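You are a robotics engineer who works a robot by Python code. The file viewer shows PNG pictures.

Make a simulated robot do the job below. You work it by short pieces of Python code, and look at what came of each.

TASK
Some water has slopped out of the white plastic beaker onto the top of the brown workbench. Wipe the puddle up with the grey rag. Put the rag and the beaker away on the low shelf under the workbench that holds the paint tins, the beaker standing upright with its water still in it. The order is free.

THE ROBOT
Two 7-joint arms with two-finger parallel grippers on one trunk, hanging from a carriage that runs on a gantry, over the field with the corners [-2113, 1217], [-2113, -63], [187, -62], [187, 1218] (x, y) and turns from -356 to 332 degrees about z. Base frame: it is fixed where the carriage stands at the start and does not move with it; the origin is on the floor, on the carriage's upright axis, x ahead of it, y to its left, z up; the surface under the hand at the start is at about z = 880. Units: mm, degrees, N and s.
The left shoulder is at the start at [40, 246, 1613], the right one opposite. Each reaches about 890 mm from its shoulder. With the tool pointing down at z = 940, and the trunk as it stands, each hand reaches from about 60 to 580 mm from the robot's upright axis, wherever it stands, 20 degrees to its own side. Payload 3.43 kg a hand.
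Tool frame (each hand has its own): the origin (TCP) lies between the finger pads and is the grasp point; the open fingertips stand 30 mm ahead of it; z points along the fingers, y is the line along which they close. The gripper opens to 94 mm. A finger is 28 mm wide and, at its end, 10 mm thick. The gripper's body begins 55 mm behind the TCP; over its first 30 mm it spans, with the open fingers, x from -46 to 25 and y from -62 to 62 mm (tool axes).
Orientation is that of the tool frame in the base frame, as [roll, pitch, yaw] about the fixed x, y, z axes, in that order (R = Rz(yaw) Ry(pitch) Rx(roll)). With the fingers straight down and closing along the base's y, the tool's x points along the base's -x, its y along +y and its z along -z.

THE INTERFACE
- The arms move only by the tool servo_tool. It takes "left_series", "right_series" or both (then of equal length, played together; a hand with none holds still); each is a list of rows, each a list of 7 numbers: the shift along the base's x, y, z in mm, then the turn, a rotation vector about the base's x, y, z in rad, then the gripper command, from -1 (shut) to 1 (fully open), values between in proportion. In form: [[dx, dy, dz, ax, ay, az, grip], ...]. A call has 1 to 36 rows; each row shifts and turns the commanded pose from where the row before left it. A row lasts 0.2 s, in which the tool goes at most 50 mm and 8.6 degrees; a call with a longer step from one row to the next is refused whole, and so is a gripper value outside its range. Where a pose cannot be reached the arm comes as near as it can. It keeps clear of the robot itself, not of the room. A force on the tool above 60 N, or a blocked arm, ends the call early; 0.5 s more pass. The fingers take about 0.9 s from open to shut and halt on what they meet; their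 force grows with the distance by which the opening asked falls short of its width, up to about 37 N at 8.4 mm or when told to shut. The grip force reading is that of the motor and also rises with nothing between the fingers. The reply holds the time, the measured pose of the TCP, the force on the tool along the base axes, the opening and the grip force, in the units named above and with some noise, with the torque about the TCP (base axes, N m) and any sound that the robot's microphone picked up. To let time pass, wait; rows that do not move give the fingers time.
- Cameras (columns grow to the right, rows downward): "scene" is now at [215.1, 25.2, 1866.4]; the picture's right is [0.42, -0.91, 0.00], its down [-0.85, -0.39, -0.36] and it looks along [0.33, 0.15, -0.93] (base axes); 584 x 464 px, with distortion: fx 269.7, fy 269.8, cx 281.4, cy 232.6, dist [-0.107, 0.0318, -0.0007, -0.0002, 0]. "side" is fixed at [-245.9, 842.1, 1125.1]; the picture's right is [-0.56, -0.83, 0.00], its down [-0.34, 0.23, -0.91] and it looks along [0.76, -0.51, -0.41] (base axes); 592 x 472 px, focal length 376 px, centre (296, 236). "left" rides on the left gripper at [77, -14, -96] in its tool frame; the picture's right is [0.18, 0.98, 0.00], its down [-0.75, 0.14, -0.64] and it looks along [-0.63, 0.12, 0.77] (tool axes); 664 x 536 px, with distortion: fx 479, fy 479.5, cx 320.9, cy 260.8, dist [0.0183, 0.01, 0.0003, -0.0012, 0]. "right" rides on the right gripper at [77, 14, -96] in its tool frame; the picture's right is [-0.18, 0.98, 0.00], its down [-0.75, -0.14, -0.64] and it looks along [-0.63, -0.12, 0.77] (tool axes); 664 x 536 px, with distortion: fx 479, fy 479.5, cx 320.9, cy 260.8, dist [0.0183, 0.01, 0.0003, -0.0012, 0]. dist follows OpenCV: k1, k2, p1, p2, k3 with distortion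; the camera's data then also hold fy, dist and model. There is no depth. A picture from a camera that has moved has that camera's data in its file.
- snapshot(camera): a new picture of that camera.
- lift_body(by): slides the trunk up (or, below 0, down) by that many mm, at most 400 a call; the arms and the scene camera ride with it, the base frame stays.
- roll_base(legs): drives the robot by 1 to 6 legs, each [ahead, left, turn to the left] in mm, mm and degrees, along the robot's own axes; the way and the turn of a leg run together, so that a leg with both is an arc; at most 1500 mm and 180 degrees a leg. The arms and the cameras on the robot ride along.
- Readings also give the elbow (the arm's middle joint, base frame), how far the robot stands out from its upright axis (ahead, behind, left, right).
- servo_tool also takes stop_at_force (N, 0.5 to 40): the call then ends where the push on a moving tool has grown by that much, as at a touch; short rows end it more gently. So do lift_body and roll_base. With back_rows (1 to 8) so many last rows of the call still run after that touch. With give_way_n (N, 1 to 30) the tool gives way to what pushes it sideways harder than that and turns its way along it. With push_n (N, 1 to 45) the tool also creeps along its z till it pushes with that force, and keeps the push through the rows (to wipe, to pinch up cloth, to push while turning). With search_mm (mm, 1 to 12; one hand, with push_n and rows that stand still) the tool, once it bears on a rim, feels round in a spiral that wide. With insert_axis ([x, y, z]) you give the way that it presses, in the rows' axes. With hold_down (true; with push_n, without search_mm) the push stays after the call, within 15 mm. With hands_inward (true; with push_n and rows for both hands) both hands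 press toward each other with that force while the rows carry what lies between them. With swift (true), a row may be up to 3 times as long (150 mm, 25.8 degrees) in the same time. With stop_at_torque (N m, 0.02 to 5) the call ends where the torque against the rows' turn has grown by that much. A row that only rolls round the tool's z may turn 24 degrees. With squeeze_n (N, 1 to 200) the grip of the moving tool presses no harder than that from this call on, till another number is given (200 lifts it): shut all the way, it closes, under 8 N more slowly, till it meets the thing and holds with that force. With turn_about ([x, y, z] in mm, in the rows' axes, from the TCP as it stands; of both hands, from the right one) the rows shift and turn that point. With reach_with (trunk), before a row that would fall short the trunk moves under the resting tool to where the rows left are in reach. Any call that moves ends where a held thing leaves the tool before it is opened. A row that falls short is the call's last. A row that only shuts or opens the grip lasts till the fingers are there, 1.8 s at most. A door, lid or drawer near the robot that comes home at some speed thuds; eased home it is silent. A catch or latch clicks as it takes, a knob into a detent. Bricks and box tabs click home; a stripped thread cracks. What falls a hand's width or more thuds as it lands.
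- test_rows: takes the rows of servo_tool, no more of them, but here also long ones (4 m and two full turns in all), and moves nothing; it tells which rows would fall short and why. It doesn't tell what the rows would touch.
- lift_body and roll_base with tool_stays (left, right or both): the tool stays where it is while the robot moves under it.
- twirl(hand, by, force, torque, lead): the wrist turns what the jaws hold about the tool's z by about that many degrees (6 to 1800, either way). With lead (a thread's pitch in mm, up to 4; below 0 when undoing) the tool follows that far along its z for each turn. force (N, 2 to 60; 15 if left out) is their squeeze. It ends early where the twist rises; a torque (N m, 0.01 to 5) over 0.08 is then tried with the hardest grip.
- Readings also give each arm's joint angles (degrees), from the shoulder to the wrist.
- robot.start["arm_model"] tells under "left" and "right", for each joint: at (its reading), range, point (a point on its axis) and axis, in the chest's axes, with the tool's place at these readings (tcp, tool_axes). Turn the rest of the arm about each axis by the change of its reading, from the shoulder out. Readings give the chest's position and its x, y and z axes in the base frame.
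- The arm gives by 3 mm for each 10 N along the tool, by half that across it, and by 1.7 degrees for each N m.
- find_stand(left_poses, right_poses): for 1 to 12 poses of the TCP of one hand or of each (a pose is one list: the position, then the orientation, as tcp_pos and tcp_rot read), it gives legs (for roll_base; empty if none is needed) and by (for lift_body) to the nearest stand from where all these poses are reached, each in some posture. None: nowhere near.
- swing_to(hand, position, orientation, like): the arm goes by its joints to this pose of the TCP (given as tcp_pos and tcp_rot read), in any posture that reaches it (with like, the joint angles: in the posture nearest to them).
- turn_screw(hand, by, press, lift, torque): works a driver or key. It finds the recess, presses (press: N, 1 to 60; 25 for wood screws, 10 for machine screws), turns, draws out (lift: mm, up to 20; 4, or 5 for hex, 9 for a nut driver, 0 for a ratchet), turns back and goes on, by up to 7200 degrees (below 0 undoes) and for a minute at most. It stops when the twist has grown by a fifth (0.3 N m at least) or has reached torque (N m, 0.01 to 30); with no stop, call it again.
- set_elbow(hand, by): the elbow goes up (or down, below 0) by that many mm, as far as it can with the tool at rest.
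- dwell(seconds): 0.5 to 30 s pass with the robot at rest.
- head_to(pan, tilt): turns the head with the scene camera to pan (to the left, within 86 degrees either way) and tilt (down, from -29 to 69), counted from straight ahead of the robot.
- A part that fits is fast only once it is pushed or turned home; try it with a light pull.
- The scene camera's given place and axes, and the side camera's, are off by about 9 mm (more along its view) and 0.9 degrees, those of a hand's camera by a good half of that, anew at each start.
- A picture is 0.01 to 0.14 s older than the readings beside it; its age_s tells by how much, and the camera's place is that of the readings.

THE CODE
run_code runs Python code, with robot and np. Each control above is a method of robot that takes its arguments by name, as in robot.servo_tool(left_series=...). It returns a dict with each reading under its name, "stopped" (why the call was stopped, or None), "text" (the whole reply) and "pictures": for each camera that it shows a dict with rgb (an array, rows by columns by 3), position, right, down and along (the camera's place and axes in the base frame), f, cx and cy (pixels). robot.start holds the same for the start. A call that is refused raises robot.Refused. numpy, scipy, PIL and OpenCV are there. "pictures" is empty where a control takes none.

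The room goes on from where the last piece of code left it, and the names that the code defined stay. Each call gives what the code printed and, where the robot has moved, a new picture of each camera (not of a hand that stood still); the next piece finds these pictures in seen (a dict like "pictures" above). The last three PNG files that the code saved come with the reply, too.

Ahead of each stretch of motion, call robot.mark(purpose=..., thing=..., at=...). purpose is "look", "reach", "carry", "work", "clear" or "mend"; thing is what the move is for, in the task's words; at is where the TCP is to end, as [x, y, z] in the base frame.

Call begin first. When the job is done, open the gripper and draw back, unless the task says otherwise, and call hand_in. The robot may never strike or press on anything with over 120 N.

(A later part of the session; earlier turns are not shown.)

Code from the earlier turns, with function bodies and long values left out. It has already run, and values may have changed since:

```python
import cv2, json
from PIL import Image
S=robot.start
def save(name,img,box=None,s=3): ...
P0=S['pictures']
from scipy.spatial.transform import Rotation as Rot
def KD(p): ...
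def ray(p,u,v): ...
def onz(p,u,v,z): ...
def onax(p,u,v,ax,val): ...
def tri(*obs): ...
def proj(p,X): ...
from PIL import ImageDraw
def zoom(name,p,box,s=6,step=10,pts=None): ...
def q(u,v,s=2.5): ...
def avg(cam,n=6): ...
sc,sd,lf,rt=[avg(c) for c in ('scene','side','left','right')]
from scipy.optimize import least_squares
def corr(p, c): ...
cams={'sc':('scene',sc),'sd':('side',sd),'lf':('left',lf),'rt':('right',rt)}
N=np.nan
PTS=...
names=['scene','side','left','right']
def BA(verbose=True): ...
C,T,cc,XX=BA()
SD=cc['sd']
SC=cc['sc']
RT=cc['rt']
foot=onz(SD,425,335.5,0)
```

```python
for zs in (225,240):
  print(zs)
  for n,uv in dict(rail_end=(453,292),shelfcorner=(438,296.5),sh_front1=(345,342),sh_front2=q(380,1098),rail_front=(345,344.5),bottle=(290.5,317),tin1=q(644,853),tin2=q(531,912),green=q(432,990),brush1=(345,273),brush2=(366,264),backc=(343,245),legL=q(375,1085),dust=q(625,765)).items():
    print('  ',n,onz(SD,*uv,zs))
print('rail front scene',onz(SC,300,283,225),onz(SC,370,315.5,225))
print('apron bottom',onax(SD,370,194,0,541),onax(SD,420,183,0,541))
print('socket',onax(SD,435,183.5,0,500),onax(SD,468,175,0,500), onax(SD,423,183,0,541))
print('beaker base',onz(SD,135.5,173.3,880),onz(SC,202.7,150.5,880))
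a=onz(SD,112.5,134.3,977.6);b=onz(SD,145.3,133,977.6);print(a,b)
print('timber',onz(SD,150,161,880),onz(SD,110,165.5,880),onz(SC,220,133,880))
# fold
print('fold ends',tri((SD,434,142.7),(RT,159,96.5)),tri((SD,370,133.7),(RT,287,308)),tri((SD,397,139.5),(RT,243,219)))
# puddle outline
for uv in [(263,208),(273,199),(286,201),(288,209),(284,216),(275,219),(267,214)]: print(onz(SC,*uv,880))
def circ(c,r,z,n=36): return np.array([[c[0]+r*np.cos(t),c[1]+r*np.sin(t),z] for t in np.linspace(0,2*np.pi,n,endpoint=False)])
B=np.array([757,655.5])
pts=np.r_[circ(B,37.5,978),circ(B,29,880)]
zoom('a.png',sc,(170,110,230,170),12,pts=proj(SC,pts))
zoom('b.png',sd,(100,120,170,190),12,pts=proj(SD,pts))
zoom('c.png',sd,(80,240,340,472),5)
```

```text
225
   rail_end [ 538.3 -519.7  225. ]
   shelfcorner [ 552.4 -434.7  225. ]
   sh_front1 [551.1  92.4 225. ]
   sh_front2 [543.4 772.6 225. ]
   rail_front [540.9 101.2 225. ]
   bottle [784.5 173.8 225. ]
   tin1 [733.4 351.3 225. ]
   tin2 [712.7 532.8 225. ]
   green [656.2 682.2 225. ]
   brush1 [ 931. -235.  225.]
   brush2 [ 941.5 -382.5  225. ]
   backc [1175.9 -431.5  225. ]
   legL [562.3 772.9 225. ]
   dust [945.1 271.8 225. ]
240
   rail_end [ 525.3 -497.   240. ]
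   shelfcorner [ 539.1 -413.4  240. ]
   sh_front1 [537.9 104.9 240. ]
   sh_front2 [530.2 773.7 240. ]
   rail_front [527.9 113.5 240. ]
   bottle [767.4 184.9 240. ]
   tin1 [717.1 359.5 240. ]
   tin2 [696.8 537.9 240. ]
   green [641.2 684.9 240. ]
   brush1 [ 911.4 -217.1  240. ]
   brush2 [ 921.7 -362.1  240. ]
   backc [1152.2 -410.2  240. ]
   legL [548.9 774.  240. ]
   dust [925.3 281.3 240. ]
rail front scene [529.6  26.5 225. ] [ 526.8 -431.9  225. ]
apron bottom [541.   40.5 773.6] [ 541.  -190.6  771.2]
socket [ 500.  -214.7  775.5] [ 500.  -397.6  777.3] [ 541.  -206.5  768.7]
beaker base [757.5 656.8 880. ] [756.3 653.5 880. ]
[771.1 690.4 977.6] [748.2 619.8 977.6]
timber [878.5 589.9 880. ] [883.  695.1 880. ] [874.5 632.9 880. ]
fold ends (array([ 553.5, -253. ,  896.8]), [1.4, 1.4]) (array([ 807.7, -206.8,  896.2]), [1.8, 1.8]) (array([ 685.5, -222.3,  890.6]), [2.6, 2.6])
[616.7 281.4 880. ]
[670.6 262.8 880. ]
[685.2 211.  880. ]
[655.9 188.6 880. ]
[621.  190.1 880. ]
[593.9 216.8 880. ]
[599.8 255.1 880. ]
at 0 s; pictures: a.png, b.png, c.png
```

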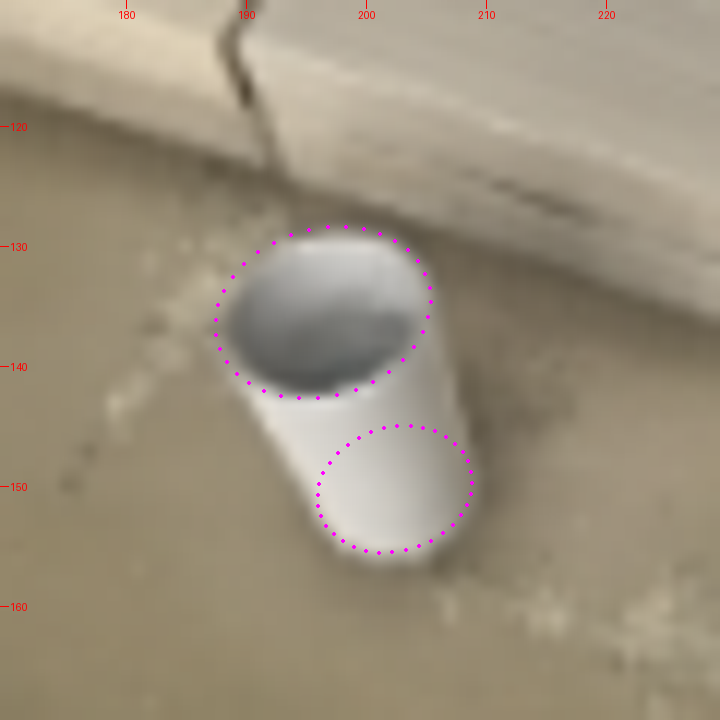

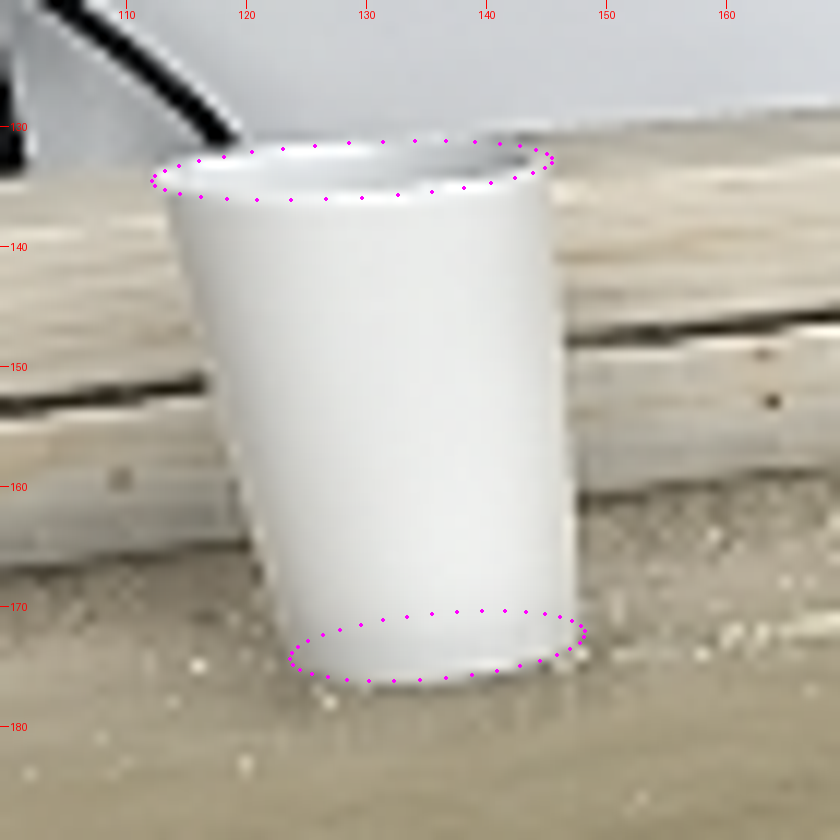

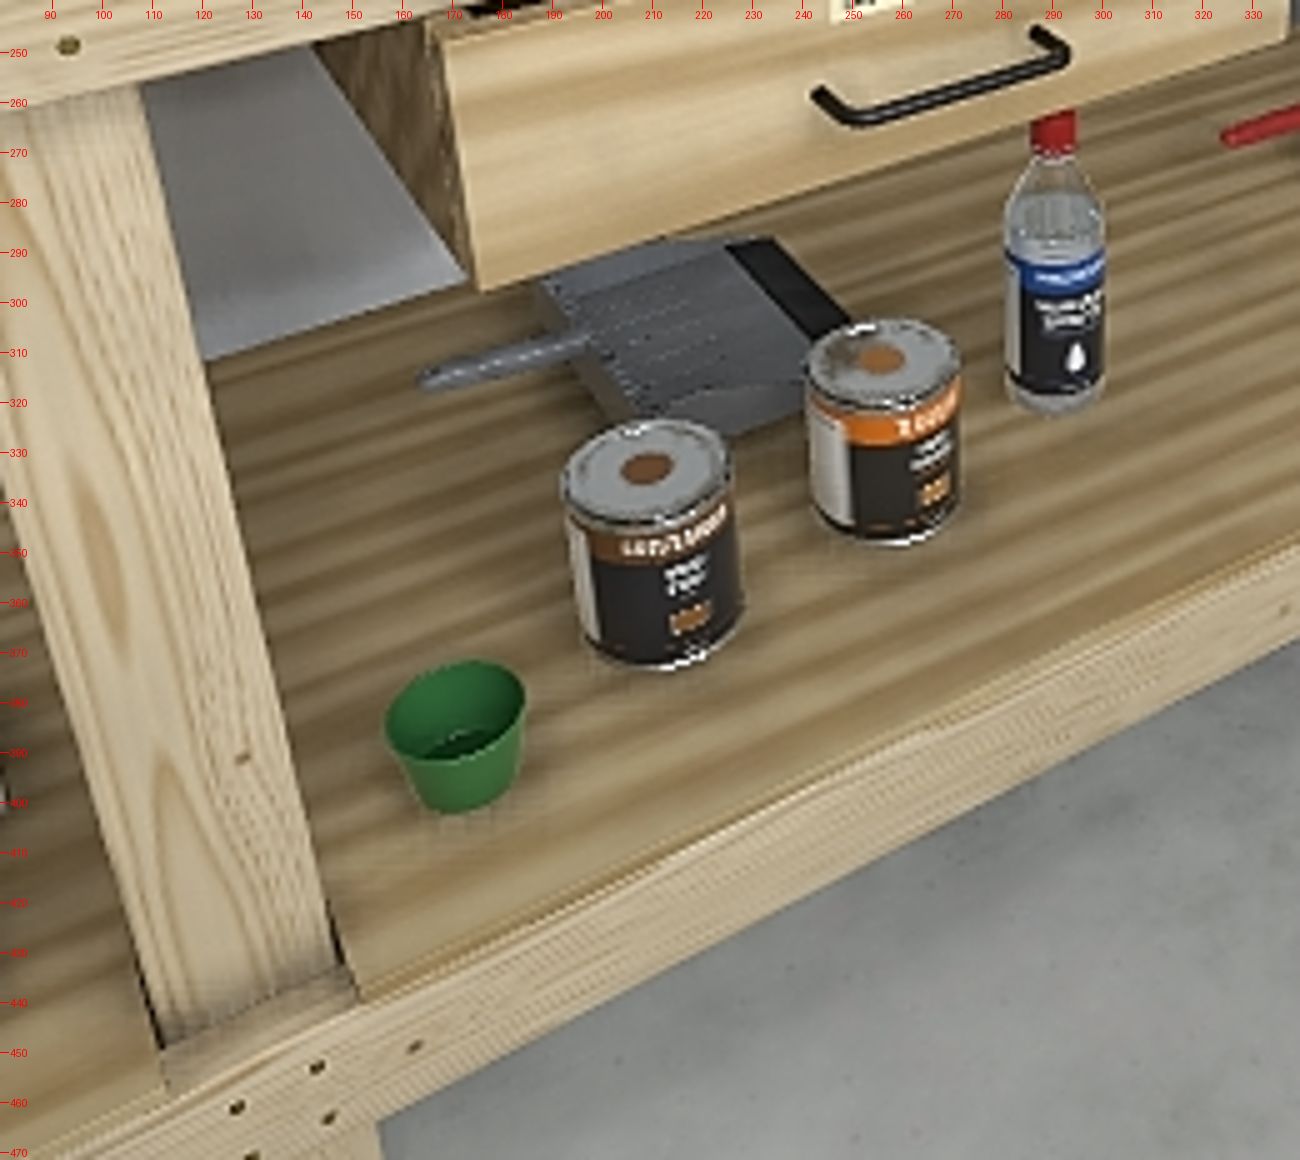

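```python
from scipy.interpolate import CubicSpline, PchipInterpolator
from scipy.spatial.transform import Slerp
RD=Rot.from_matrix(np.diag([-1.,1,-1]))
def ori(down=90,yaw=0):
    return Rot.from_euler('z',yaw,degrees=True)*Rot.from_euler('y',-(90-down),degrees=True)*RD
def eul(R): return R.as_euler('xyz',degrees=True)
AM=S['arm_model']
def fk(h,qd):
    m=AM[h];R=np.eye(3);t=np.zeros(3);pts=[]
    for i in range(7):
        p=np.array(m['point'][i]);a=np.array(m['axis'][i]);a=a/np.linalg.norm(a)
        pts.append(R@p+t)
        Ri=Rot.from_rotvec(a*np.radians(qd[i]-m['at'][i])).as_matrix()
        t=t+R@(p-Ri@p);R=R@Ri
    return R@np.array(m['tcp'])+t,R@np.array(m['tool_axes']).T,np.array(pts)
def ik(h,pos,R,chest,q0=None):
    m=AM[h];q0=np.array(m['at'] if q0 is None else q0,float);rg=np.array(m['range'])
    def r(qd):
        p,Rm,_=fk(h,qd)
        return np.r_[p+chest-pos,300*(Rot.from_matrix(Rm)*R.inv()).as_rotvec(),0.01*(qd-q0)]
    s=least_squares(r,np.clip(q0,rg[:,0]+1,rg[:,1]-1),bounds=(rg[:,0],rg[:,1]))
    pts=fk(h,s.x)[2]+chest
    return s.x,round(float(np.linalg.norm(s.fun[:6])),1),pts[3],pts[5]
for n,h,p,R,ch in [
 ('rag','right',[680,-225,910],ori(90,10),[150,0,1503]),
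 ('pud far','right',[695,295,910],ori(90,10),[150,350,1503]),
 ('pud far','right',[695,295,910],ori(90,10),[165,350,1493]),
 ('beaker','left',[757,655,952],ori(40,0),[165,350,1493]),
 ('carry','left',[420,200,1000],ori(40,0),[60,-50,1493]),
 ('carryR','right',[400,-220,1160],ori(45,0),[60,-50,1493]),
 ('place','left',[660,70,310],ori(40,-10),[80,-50,860]),
 ('ragin','right',[720,-200,520],ori(40,5),[80,-50,860]),
 ('ragdown','right',[700,-200,290],ori(45,5),[80,-50,860]),
 ]:
    print(n,*ik(h,np.array(p,float),R,np.array(ch,float)))
print('vac',onz(SC,*q(1130,1070),400),onz(SC,*q(1075,1100),300),onz(SD,510,340,20))
print(robot.find_stand(right_poses=[[680,-225,910,*eul(ori(90,10))]])['text'])
```

```text
rag [ 19.3   0.7  -2.7  60.8  -8.8 -79.9   1. ] 0.0 [ 331.3 -248.7 1193.5] [ 680. -225. 1100.]
pud far [ 29.3 -10.3 -18.1  43.3  -0.8 -74.2  11.6] 0.0 [ 378.3  174.1 1228.5] [ 695.  295. 1100.]
pud far [ 24.8  -9.2 -19.3  52.   -0.8 -78.4  12.1] 0.0 [ 371.6  168.  1203.4] [ 695.  295. 1100.]
beaker [  5.8  -4.7  16.9  76.8 -10.1 -32.6 -10. ] 0.0 [ 268.7  577.4 1159.3] [ 611.5  655.  1074.1]
carry [-36.4  -8.8   7.  118.9  -7.6 -32.2  -5.2] 0.0 [ -74.1  147.8 1204.7] [ 274.5  200.  1122.1]
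carryR [  0.3  34.5 -28.1 144.  -83.6 -88.6 127. ] 0.0 [ 129.  -476.1 1205.7] [ 265.7 -220.  1294.3]
place [  3.1 -11.7  -1.6  75.4   1.9 -29.5 -14.7] 0.0 [169.2 126.7 530.6] [516.7  95.3 432.1]
ragin [ 16.2   5.4 -17.7  96.9   3.7 -61.9  11.2] 0.0 [ 242.8 -318.8  543.5] [ 575.  -212.7  642.1]
ragdown [ 14.7   2.7 -20.1  63.    5.2 -32.5  12.4] 0.0 [ 234.7 -301.5  539.7] [ 566.2 -211.7  424.4]
vac [ 152.5 -942.7  400. ] [  49.6 -914.5  300. ] [ 333.  -697.3   20. ]
legs: [[186.8, 0.0, 0.0]]
by: -200.0
at 0 s; pictures: scene, side
```

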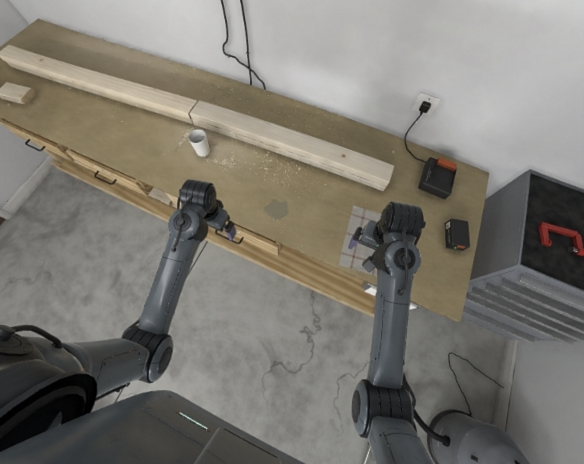

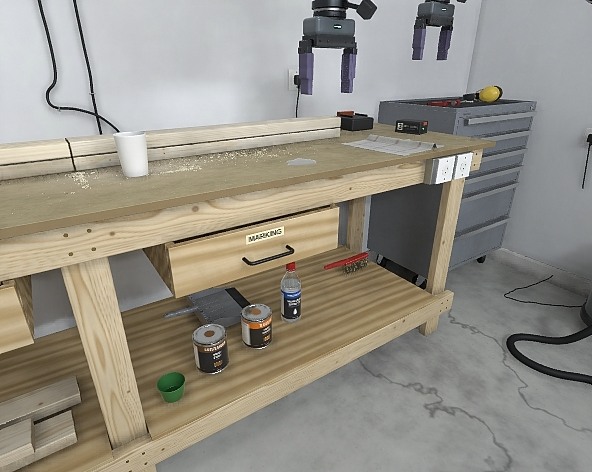

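```python
last=S
def show(r,full=False):
    global last
    last=r
    if full: print(r['text']); return r
    print('t',r['time_s'],'stopped',r['stopped'],'base',r['robot x, y, heading'],'chest',r['chest position'])
    for h in('left','right'):
        print(' ',h,r[h+'_tcp_pos'],r[h+'_tcp_rot'],'F',r[h+'_wrist_force'],'w',r[h+'_gripper_width'],r[h+'_grasp_force'],'q',r[h+'_joint angles'],'elb',r[h+'_elbow'])
    return r
def pose(h): return np.array(last[h+'_tcp_pos'],float),Rot.from_euler('xyz',last[h+'_tcp_rot'],degrees=True)
def G(w): return float(np.clip(w/47.-1,-1,1))
def ease(n):
    t=np.linspace(0,1,n+1); return t*t*(3-2*t)
def minjerk(n):
    t=np.linspace(0,1,n+1); return t**3*(10-15*t+6*t*t)
def path(h,wps,R1,n,g0,g1=None,prof=ease,rot_span=(0,1),start=None):
    p0,R0=start or pose(h)
    P=np.array([p0]+[np.array(w,float) for w in wps])
    d=np.r_[0,np.cumsum(np.linalg.norm(np.diff(P,axis=0),axis=1)+1e-6)];d/=d[-1]
    s=prof(n);X=PchipInterpolator(d,P)(s)
    rv=np.zeros(3) if R1 is None else (R1*R0.inv()).as_rotvec()
    sr=np.clip((s-rot_span[0])/(rot_span[1]-rot_span[0]),0,1)
    g1=g0 if g1 is None else g1
    return [[*map(float,X[i+1]-X[i]),*map(float,rv*(sr[i+1]-sr[i])),float(g0+(g1-g0)*min(1,s[i+1]*1.5))] for i in range(n)]
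def cam(name,p=None): return corr(p or seen[name],C[name])
robot.mark(purpose='reach',thing='grey rag',at=[680,-224,911])
show(robot.roll_base(legs=[[165,0,0]]))
show(robot.lift_body(by=-115))
r=show(robot.servo_tool(right_series=path('right',[[679,-205,1000],[680,-224,945]],ori(90,10),8,1,G(72))))
```

```text
t 1.3 stopped None base [164.0, -2.7, 0.0] chest [167.4, 0.2, 1613.6]
  left [580.0, 322.9, 1107.5] [-180.0, 0.0, -180.0] F [1.5, 0.3, 0.4] w 93.9 0.0 q [-2.3, -0.2, 11.2, 101.1, 1.5, -98.9, -12.7] elb [224.0, 247.5, 1269.1]
  right [680.6, -115.3, 1177.4] [180.0, 0.2, -179.9] F [1.2, 0.4, 0.1] w 94.2 0.0 q [17.3, -4.5, -15.2, 87.7, 1.3, -105.6, 14.6] elb [333.6, -210.6, 1298.3]
t 3.3 stopped None base [163.9, -2.7, 0.0] chest [166.7, 1.0, 1499.0]
  left [577.9, 323.2, 994.1] [-180.0, 0.0, -180.0] F [0.6, 0.1, 0.3] w 93.9 0.0 q [-2.3, -0.2, 11.1, 101.1, 1.9, -98.9, -13.0] elb [221.6, 253.9, 1157.0]
  right [678.1, -114.4, 1062.3] [180.0, 0.2, -179.9] F [-0.1, -0.9, -0.2] w 94.2 0.0 q [17.2, -4.5, -15.1, 87.8, 1.0, -105.6, 14.8] elb [336.1, -212.2, 1188.8]
t 5.2 stopped None base [163.9, -2.7, 0.0] chest [166.6, 1.0, 1498.9]
  left [577.8, 323.2, 993.7] [-180.0, 0.0, -180.0] F [-0.3, 0.4, 0.3] w 93.9 0.0 q [-2.3, -0.2, 11.1, 101.1, 1.9, -98.8, -12.9] elb [221.6, 253.9, 1157.0]
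  right [681.1, -225.7, 942.7] [-180.0, -0.4, -170.3] F [0.0, 0.7, 0.5] w 72.0 0.1 q [14.8, -0.2, -1.7, 72.9, -6.2, -88.2, -1.9] elb [323.0, -242.5, 1177.8]
at 5 s; pictures: scene, right, left, side
```

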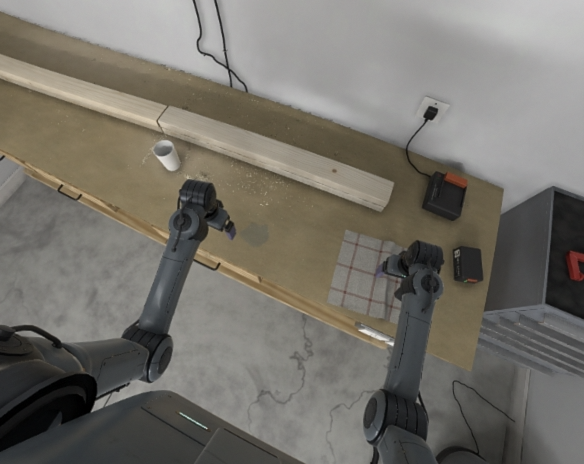

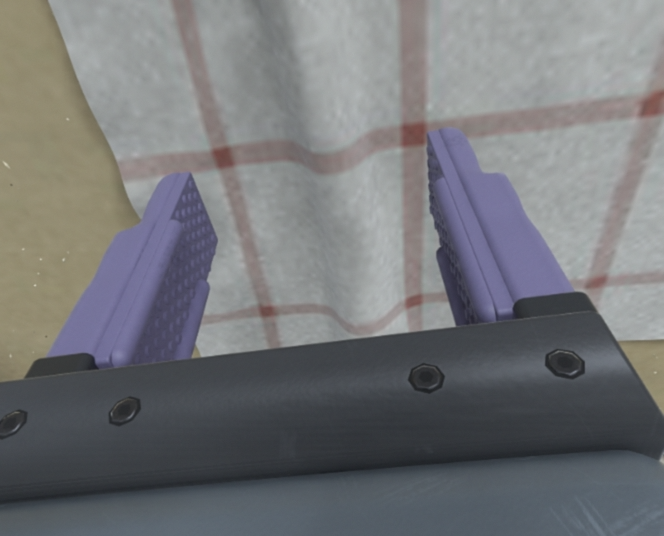

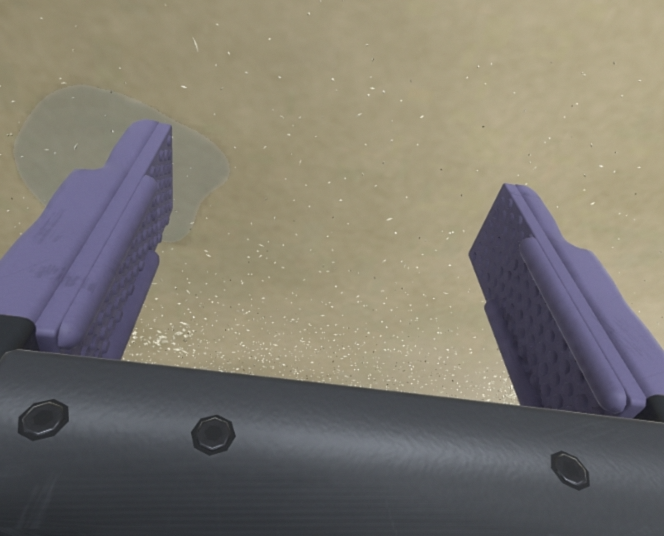

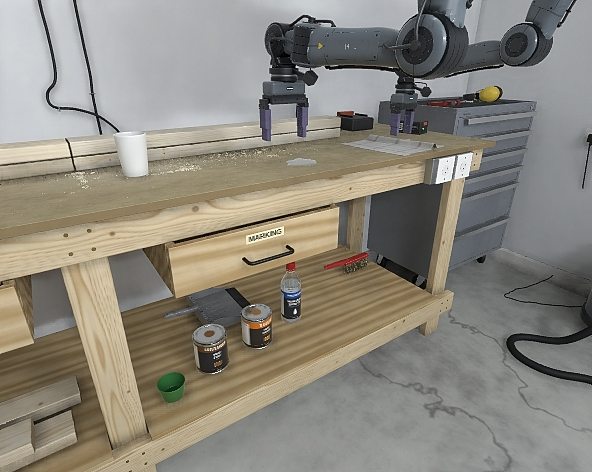

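```python
L1=cam('left');SC1=cam('scene')
PUD=np.array([onz(L1,*uv,880) for uv in [(14,150),(30,110),(75,85),(130,100),(190,125),(229,168),(200,205),(188,238),(165,243),(40,200)]]);print(PUD)
print(tri((RT,276,202.5),(cam('right'),414,133)),tri((RT,209,220.5),(cam('right'),222,157)))
g=G(72)
r=show(robot.servo_tool(right_series=[[0,0,-5,0,0,0,g]]*5+[[0,0,-2,0,0,0,g]]*7,stop_at_force=2.5))
if r['stopped']:
    r=show(robot.servo_tool(right_series=[[0,0,0,0,0,0,x] for x in (0.2,-0.2,-0.6,-1,-1,-1)],push_n=3),True)
```

```text
[[629.3 185.2 880. ]
 [607.9 196.2 880. ]
 [592.9 216.7 880. ]
 [595.2 238.7 880. ]
 [601.8 264.1 880. ]
 [620.2 282.5 880. ]
 [643.9 269.4 880. ]
 [666.2 263.6 880. ]
 [671.8 251.6 880. ]
 [655.5 191.7 880. ]]
(array([ 679.6, -190.7,  875.4]), [0.1, 0.1]) (array([ 691.5, -265.3,  870.4]), [0.4, 0.4])
t 8.0 stopped stopped in row 11 (right hand): the force on the tool changed by as much as was asked; the commanded pose now lies on the row's line, as far along as the tool got base [163.9, -2.7, 0.0] chest [166.7, 1.0, 1498.9]
  left [577.8, 323.2, 993.7] [-180.0, 0.0, -180.0] F [0.8, -0.4, 0.1] w 93.9 0.1 q [-2.3, -0.2, 11.1, 101.1, 1.9, -98.8, -12.9] elb [221.6, 253.9, 1157.0]
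  right [679.7, -226.0, 912.0] [-180.0, -0.3, -170.3] F [-0.2, 0.1, 0.9] w 72.0 0.0 q [16.0, 0.1, -2.4, 66.2, -5.8, -82.6, -1.8] elb [329.9, -246.7, 1179.0]
time_s: 10.9
left_tcp_pos: [578.1, 323.1, 993.7]
left_tcp_rot: [-180.0, 0.0, -180.0]
left_wrist_force: [0.4, 0.2, 0.7]
left_mean force: [-0.09, 0.02, -0.17]
left_ft_torque: [-0.04, -0.01, 0.01]
left_gripper_width: 93.9
left_grasp_force: 0.0
left_joint angles: [-2.3, -0.2, 11.1, 101.1, 1.9, -98.8, -12.9]
left_elbow: [221.6, 253.9, 1157.0]
right_tcp_pos: [679.2, -225.6, 911.8]
right_tcp_rot: [-179.9, 0.1, -170.3]
right_wrist_force: [0.9, -0.3, 3.3]
right_mean force: [0.25, -0.13, 3.09]
right_ft_torque: [-0.06, -0.01, 0.0]
right_gripper_width: 5.8
right_grasp_force: 37.1
right_joint angles: [15.5, 0.2, -2.5, 66.9, -5.8, -82.2, -1.7]
right_elbow: [327.3, -245.6, 1180.1]
right joints allow a turn about the tool's z of: [140.0, -310.0]
trunk travel left (down, up): [-652.0, 129.0]
robot x, y, heading: [163.9, -2.7, 0.0]
stands out: [562.0, 94.0, 385.0, 304.0]
chest position: [166.8, 0.9, 1498.9]
chest axes: [[1.0, 0.0, 0.0003], [0.0, 1.0, -0.0001], [-0.0003, 0.0001, 1.0]]
head pan, tilt: [24.7, 68.8]
at 11 s; pictures: scene, right, side
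```

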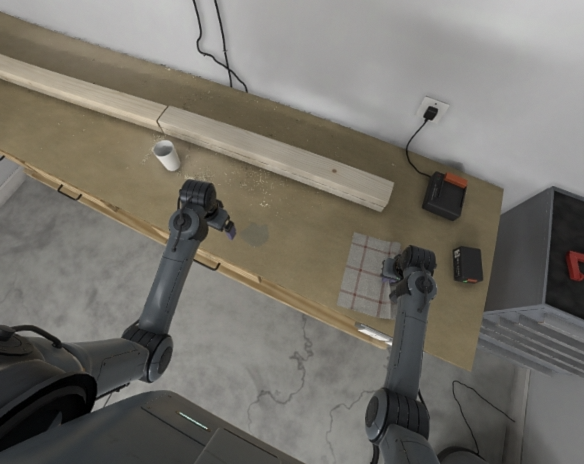

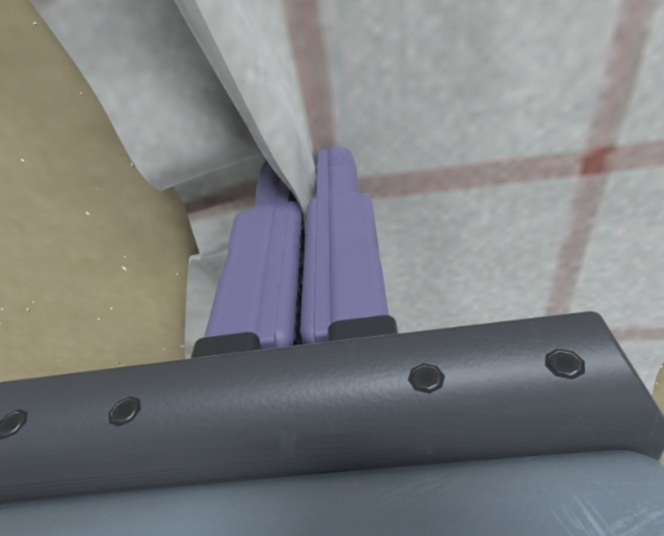

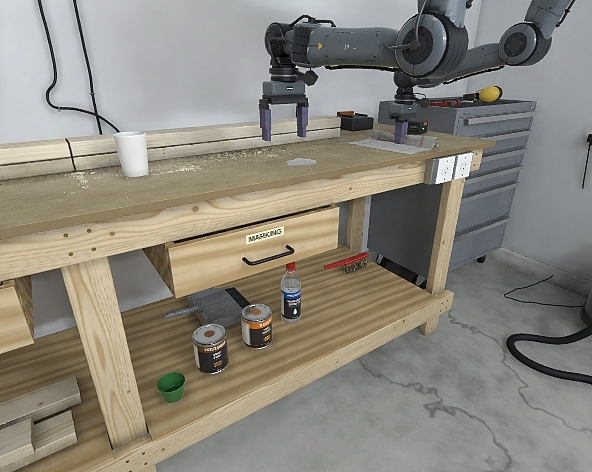

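```python
robot.mark(purpose='carry',thing='grey rag',at=[650,160,915])
r=show(robot.servo_tool(right_series=path('right',[[675,-215,980],[660,-190,1060]],ori(90,5),7,-1)))
if not r['stopped'] and r['right_gripper_width']>1.5:
    r=show(robot.roll_base(legs=[[0,335,0]]))
```

```text
t 15.5 stopped None base [163.9, -2.7, 0.0] chest [166.5, 1.0, 1498.5]
  left [577.9, 323.7, 993.3] [-180.0, 0.0, -180.0] F [0.0, 0.0, 0.8] w 93.9 0.0 q [-2.3, -0.2, 11.1, 101.1, 1.9, -98.9, -12.9] elb [226.3, 252.4, 1157.2]
  right [661.2, -189.1, 1058.0] [179.8, -0.5, -174.8] F [-0.6, 0.3, 0.7] w 5.5 37.1 q [62.2, 32.1, -77.6, 81.9, -83.7, -22.0, 130.7] elb [480.6, -400.5, 1361.2]
t 17.8 stopped None base [164.1, 337.0, 0.0] chest [165.7, 336.6, 1498.6]
  left [578.0, 660.9, 993.8] [-180.0, 0.0, -180.0] F [0.2, 0.3, -0.4] w 93.9 0.1 q [-2.3, -0.2, 11.2, 101.1, 1.8, -98.9, -13.0] elb [224.9, 587.5, 1158.3]
  right [661.8, 148.1, 1057.9] [179.7, -0.5, -174.8] F [0.4, 1.1, -0.1] w 5.5 37.6 q [62.2, 32.1, -77.6, 81.9, -83.7, -22.1, 130.7] elb [478.5, -64.7, 1363.4]
at 18 s; pictures: scene, right, left, side
```

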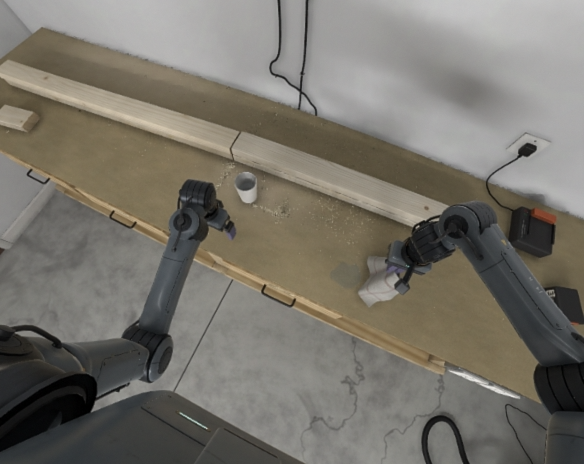

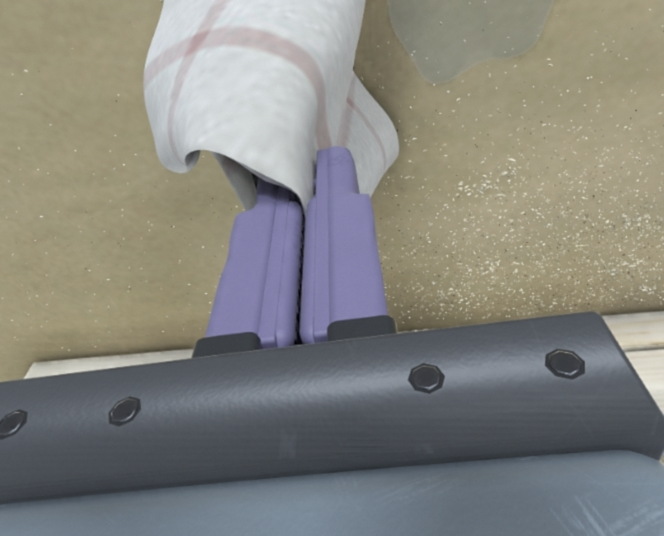

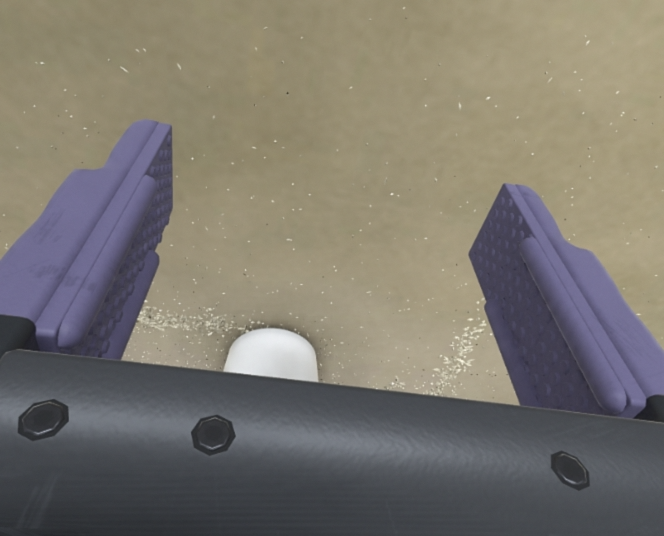

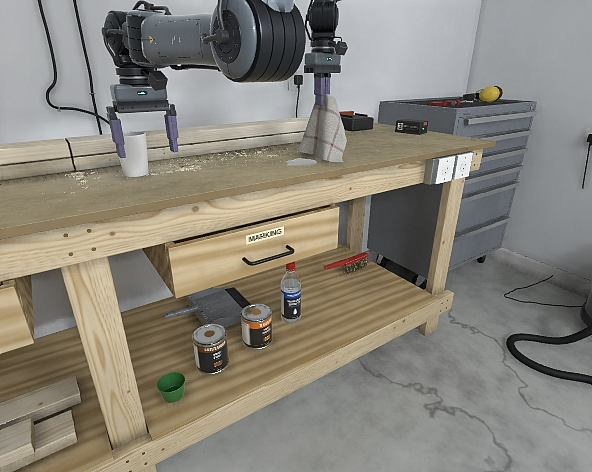

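```python
SC2=cam('scene',avg('scene'));L2=cam('left');R2=cam('right')
print([onz(R2,*uv,880) for uv in [(390,15),(420,70),(440,83),(480,62),(530,48),(553,0)]])
rows=path('right',[[650,185,975],[640,215,928]],ori(90,5),7,-1)
t=robot.test_rows(right_series=rows+[[0,0,-15,0,0,0,-1],[50,80,0,0,0,0,-1],[-100,0,0,0,0,0,-1],[0,-120,0,0,0,0,-1]]);print(t['text'],t.keys())
pts=np.r_[circ(B,37.5,978),circ(B,29,880)]
zoom('a.png',SC2,(220,160,280,215),12,pts=proj(SC2,pts))
zoom('b.png',L2,(200,300,340,400),6,pts=proj(L2,pts))
zoom('c.png',seen['side'],(270,60,380,180),7)
```

```text
[array([646. , 182.1, 880. ]), array([675.9, 199.2, 880. ]), array([684.3, 211.1, 880. ]), array([674.6, 232.6, 880. ]), array([669.7, 259.1, 880. ]), array([647. , 266.4, 880. ])]
every row is in reach dict_keys(['stopped', 'text', 'every row is in reach', 'pictures'])
at 19 s; pictures: scene, side, a.png, b.png, c.png
```

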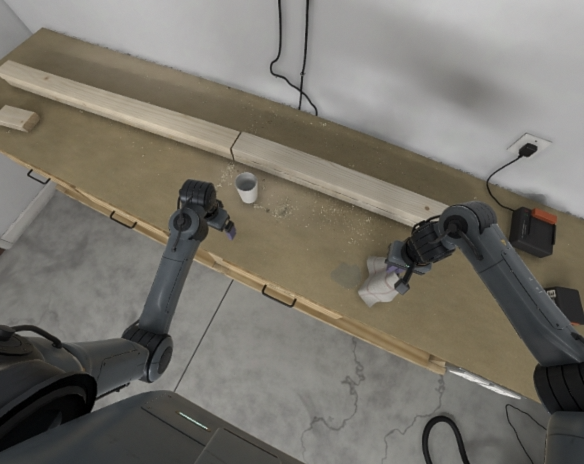

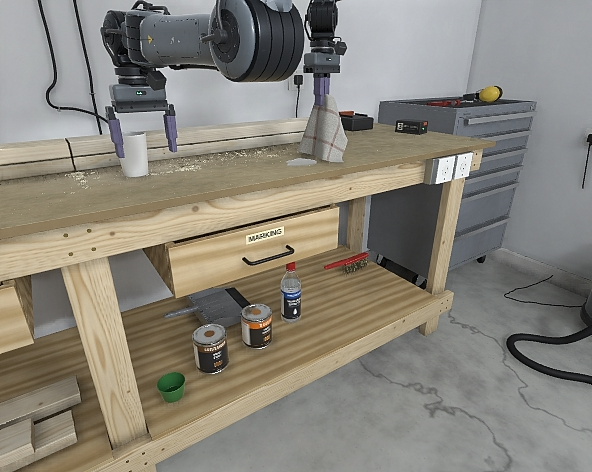

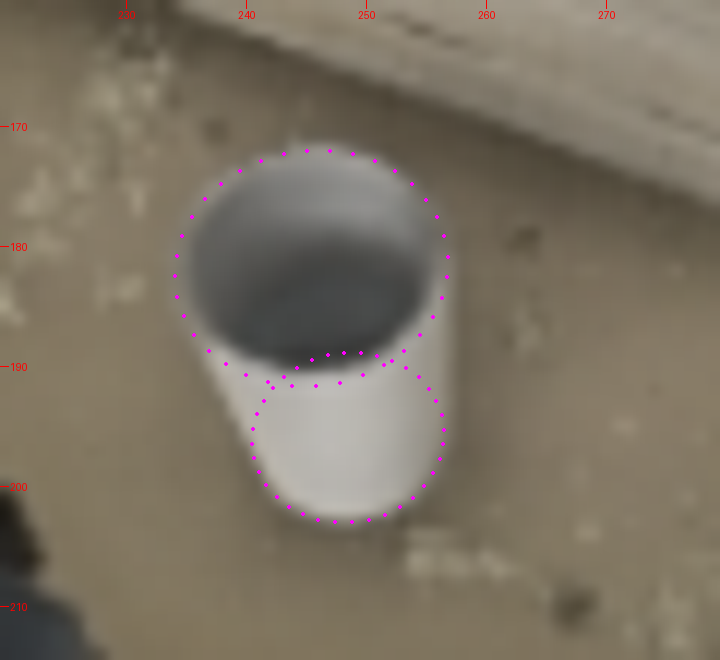

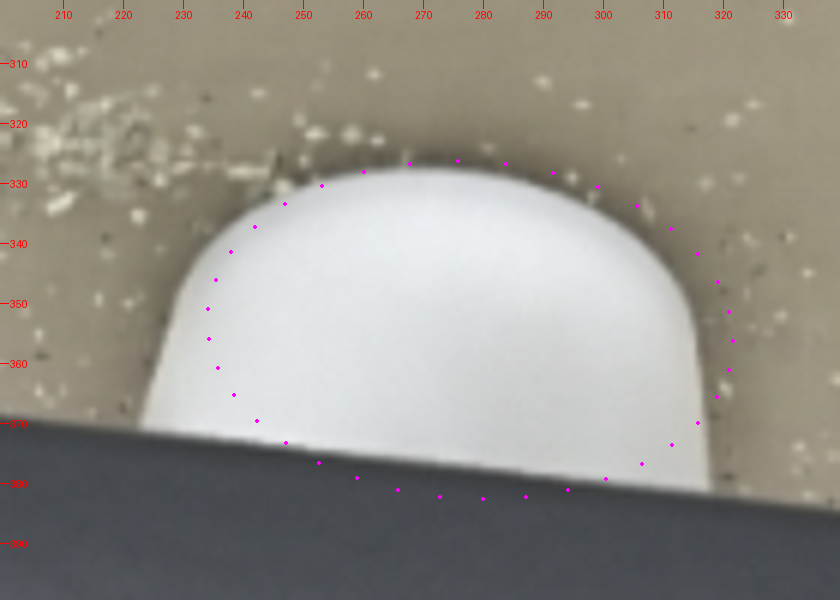

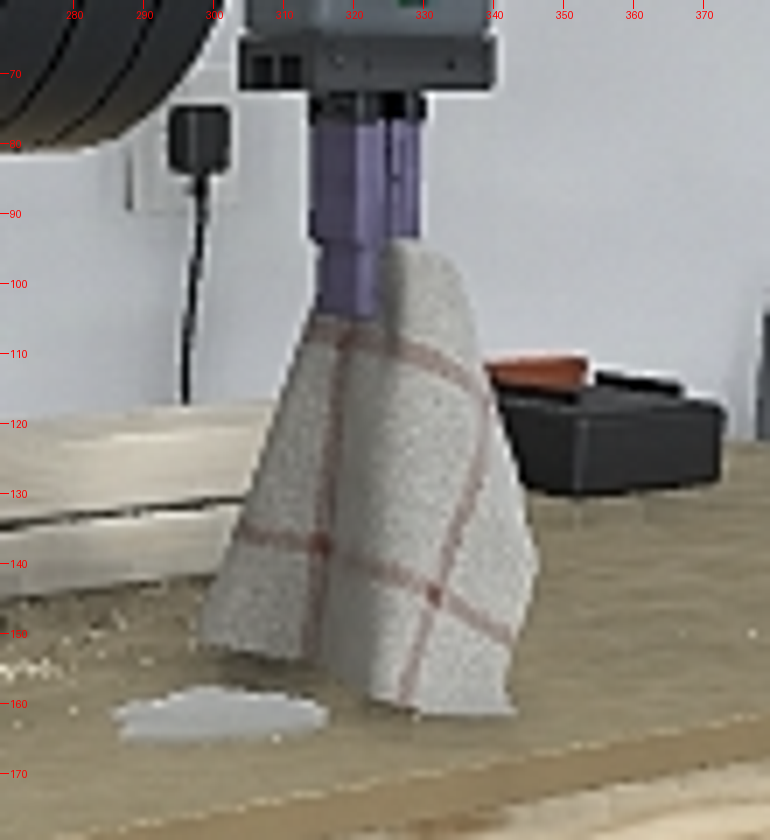

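```python
robot.mark(purpose='work',thing='grey rag on the puddle',at=[662,195,915])
r=show(robot.servo_tool(right_series=path('right',[[662,175,990],[662,195,940]],ori(90,5),7,-1)))
r=show(robot.servo_tool(right_series=[[0,0,-5,0,0,0,-1]]*3+[[0,0,-2.5,0,0,0,-1]]*6,stop_at_force=4))
```

```text
t 21.1 stopped None base [164.1, 336.5, 0.0] chest [167.2, 334.8, 1499.7]
  left [578.2, 658.0, 994.1] [-180.0, 0.0, -180.0] F [0.3, 0.0, -0.3] w 93.9 0.1 q [-2.3, -0.2, 11.1, 101.1, 1.9, -98.8, -12.9] elb [223.0, 583.5, 1160.9]
  right [662.2, 193.7, 940.7] [-179.9, 0.0, -174.7] F [-1.2, 0.3, 0.3] w 5.5 36.8 q [58.4, 20.1, -90.6, 63.0, -65.4, -20.7, 123.3] elb [485.8, 2.9, 1326.3]
t 23.7 stopped stopped in row 9 (right hand): the force on the tool changed by as much as was asked; the commanded pose now lies on the row's line, as far along as the tool got base [164.1, 336.5, 0.0] chest [167.3, 334.8, 1499.7]
  left [578.3, 657.9, 994.1] [-180.0, 0.0, -180.0] F [0.0, 0.7, 0.0] w 93.9 0.1 q [-2.3, -0.2, 11.1, 101.1, 1.9, -98.8, -12.9] elb [223.0, 583.5, 1160.9]
  right [662.4, 192.9, 917.0] [-179.8, 0.1, -174.7] F [-0.9, -0.1, 1.5] w 5.5 37.0 q [56.6, 17.9, -91.3, 57.7, -62.3, -20.1, 120.0] elb [484.3, 13.1, 1313.1]
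at 24 s; pictures: scene, right, side
```

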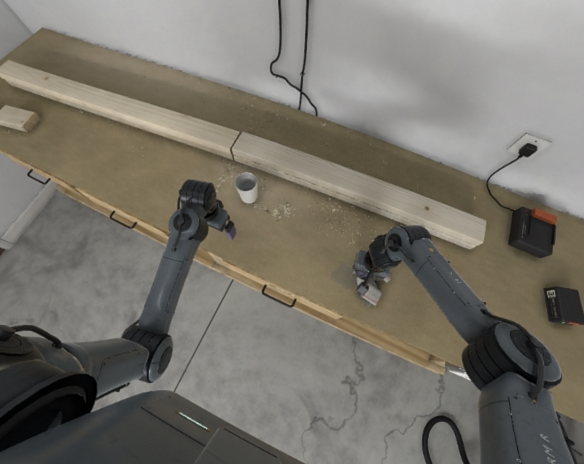

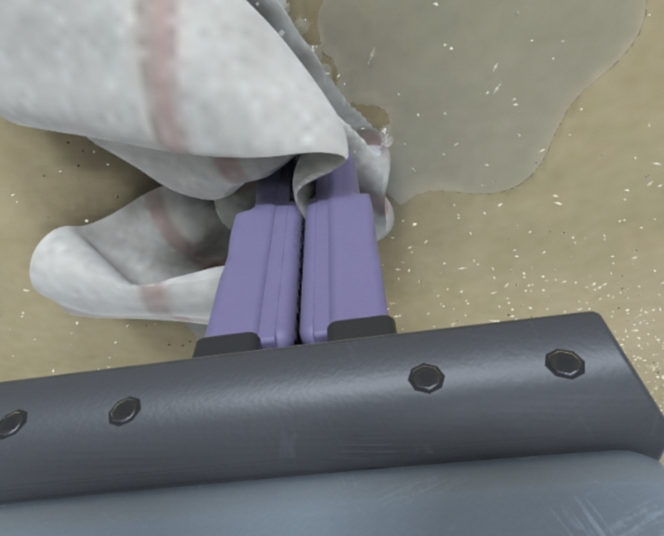

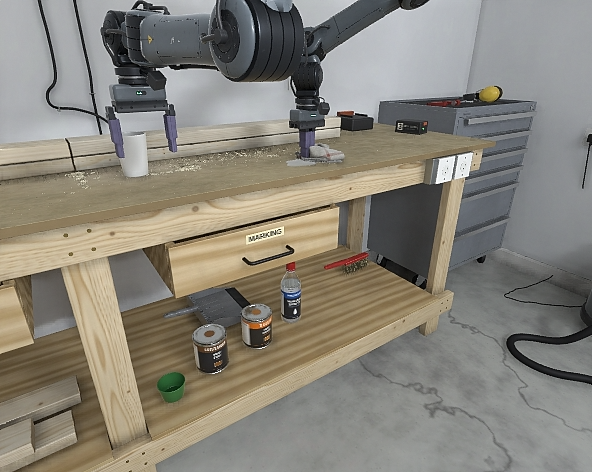

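```python
def wipe_rows(wps,n):
    p0=pose('right')[0][:2];P=np.array([p0]+wps,float)
    d=np.r_[0,np.cumsum(np.linalg.norm(np.diff(P,axis=0),axis=1))]
    v=np.ones(n);v[0]=v[-1]=.5;s=np.r_[0,np.cumsum(v)];s*=d[-1]/s[-1]
    X=PchipInterpolator(d,P)(s)
    return [[*map(float,X[i+1]-X[i]),0,0,0,0,-1] for i in range(n)]
robot.mark(purpose='work',thing='wipe the puddle with the grey rag',at=[610,310,915])
r=show(robot.servo_tool(right_series=wipe_rows([[673,220],[668,290],[654,305],[640,290],[639,185],[624,170],[608,185],[610,310]],36),push_n=4))
zoom('a.png',seen['scene'],(290,220,410,320),8)
zoom('b.png',seen['side'],(230,120,360,190),8)
```

```text
t 31.4 stopped None base [164.1, 336.5, 0.0] chest [167.4, 334.6, 1499.7]
  left [578.4, 657.7, 994.1] [-180.0, 0.0, -180.0] F [0.4, 0.3, -0.6] w 93.9 0.1 q [-2.3, -0.1, 11.1, 101.1, 1.9, -98.8, -12.9] elb [223.0, 583.5, 1160.9]
  right [609.9, 309.9, 910.9] [-179.7, -0.1, -174.7] F [0.4, -1.2, 4.1] w 5.5 37.1 q [50.7, 6.4, -86.0, 57.4, -65.9, -31.6, 127.4] elb [472.4, 82.9, 1284.9]
at 31 s; pictures: scene, right, side, a.png, b.png
```

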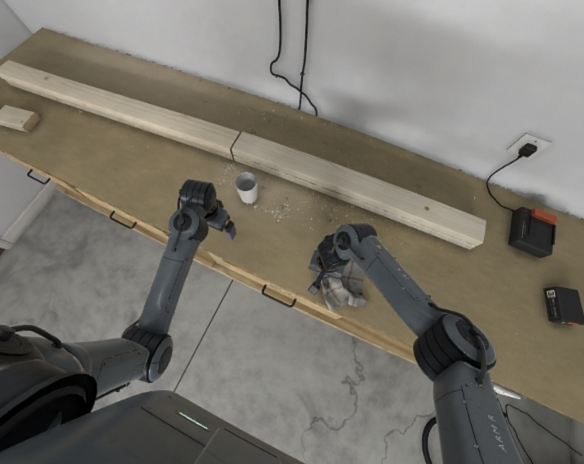

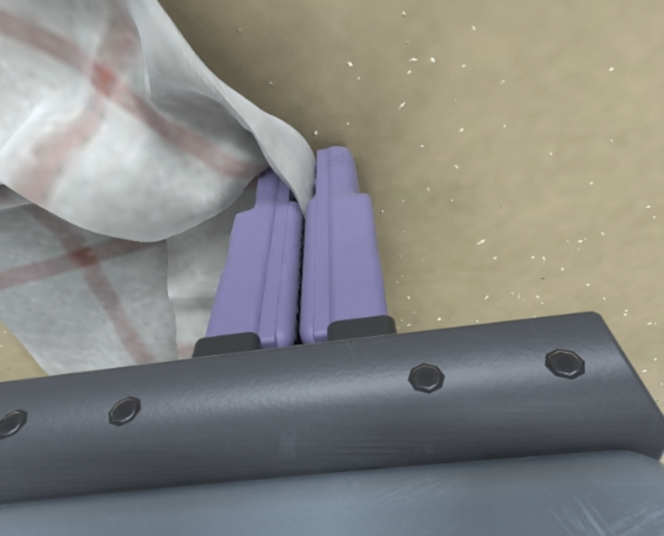

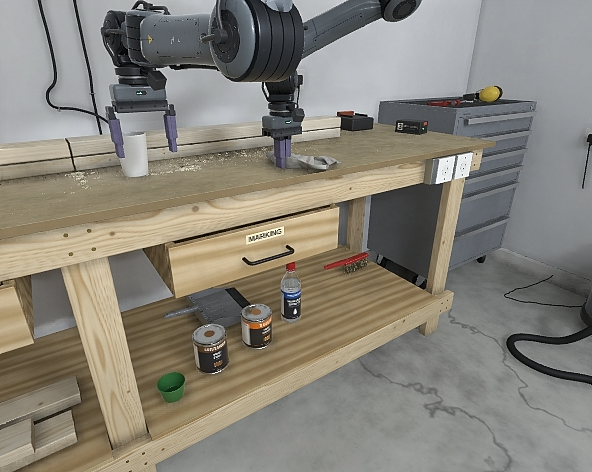

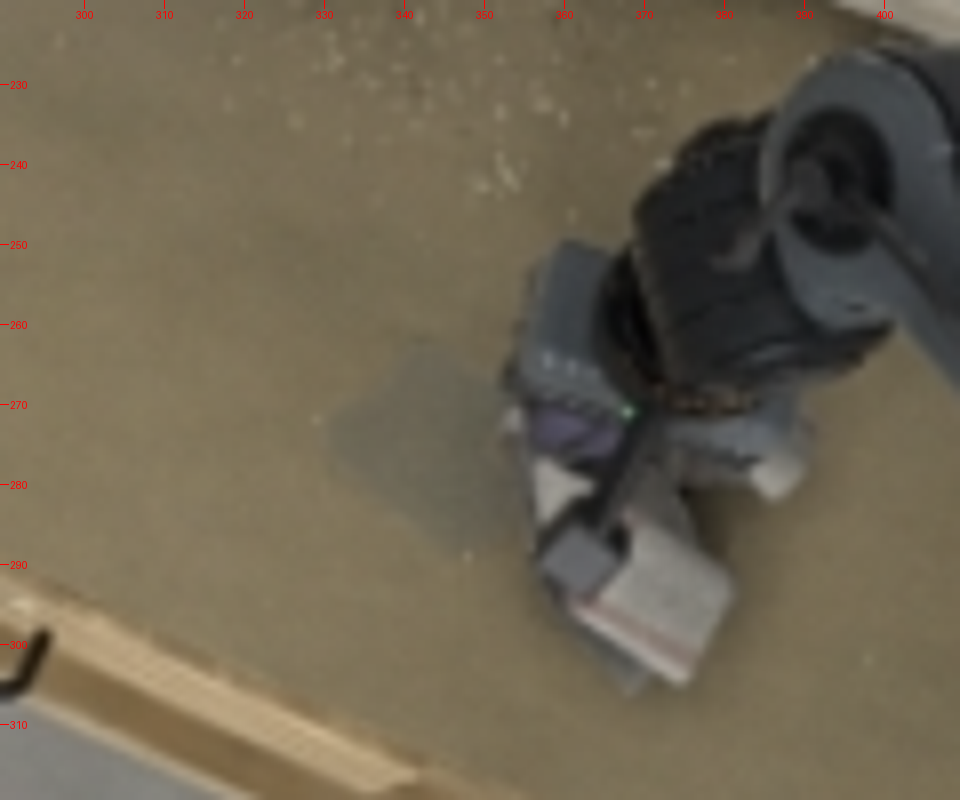

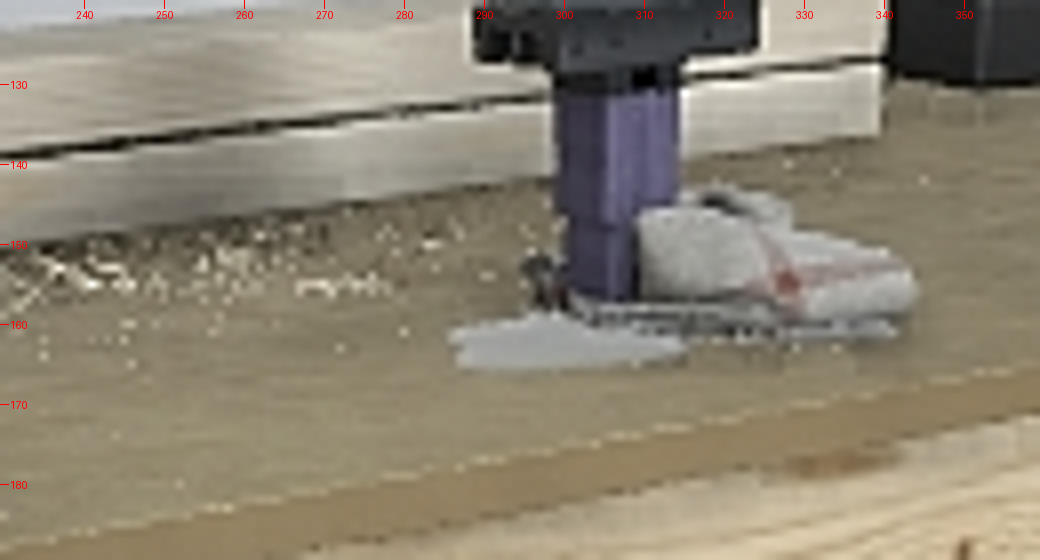

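```python
robot.mark(purpose='work',thing='wipe the puddle with the grey rag',at=[640,130,912])
r=show(robot.servo_tool(right_series=wipe_rows([[635,305],[648,270],[648,180],[640,130]],16),push_n=4))
robot.mark(purpose='carry',thing='grey rag',at=[610,70,1090])
r=show(robot.servo_tool(right_series=path('right',[[632,105,980],[610,70,1090]],ori(80,0),8,-1)))
s_=avg('scene');d_=avg('side')
zoom('a.png',s_,(280,210,420,330),8)
zoom('b.png',d_,(230,110,380,190),8)
```

```text
t 35.0 stopped None base [164.1, 336.5, 0.0] chest [167.4, 334.9, 1499.7]
  left [578.4, 658.1, 994.3] [-180.0, 0.0, -180.0] F [0.1, -0.1, -0.2] w 93.9 0.1 q [-2.3, -0.2, 11.1, 101.1, 1.9, -98.8, -13.0] elb [223.0, 583.5, 1160.9]
  right [639.6, 132.6, 911.9] [179.9, 0.0, -174.7] F [-0.5, 1.1, 2.8] w 5.8 36.6 q [50.3, 28.2, -82.4, 66.1, -63.0, -25.7, 113.9] elb [449.5, -44.1, 1300.6]
t 37.0 stopped None base [164.1, 336.5, 0.0] chest [167.2, 334.7, 1499.3]
  left [578.0, 657.8, 994.0] [-180.0, 0.0, -180.0] F [-0.5, -0.8, 0.3] w 93.9 0.0 q [-2.3, -0.2, 11.1, 101.2, 1.9, -98.9, -13.0] elb [222.4, 587.1, 1156.1]
  right [609.2, 68.3, 1088.2] [-179.8, 10.0, 180.0] F [-0.1, -1.2, -0.7] w 5.8 37.0 q [62.5, 53.9, -81.6, 108.8, -74.8, -27.4, 139.6] elb [405.7, -164.5, 1398.0]
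at 42 s; pictures: scene, right, side, a.png, b.png
```

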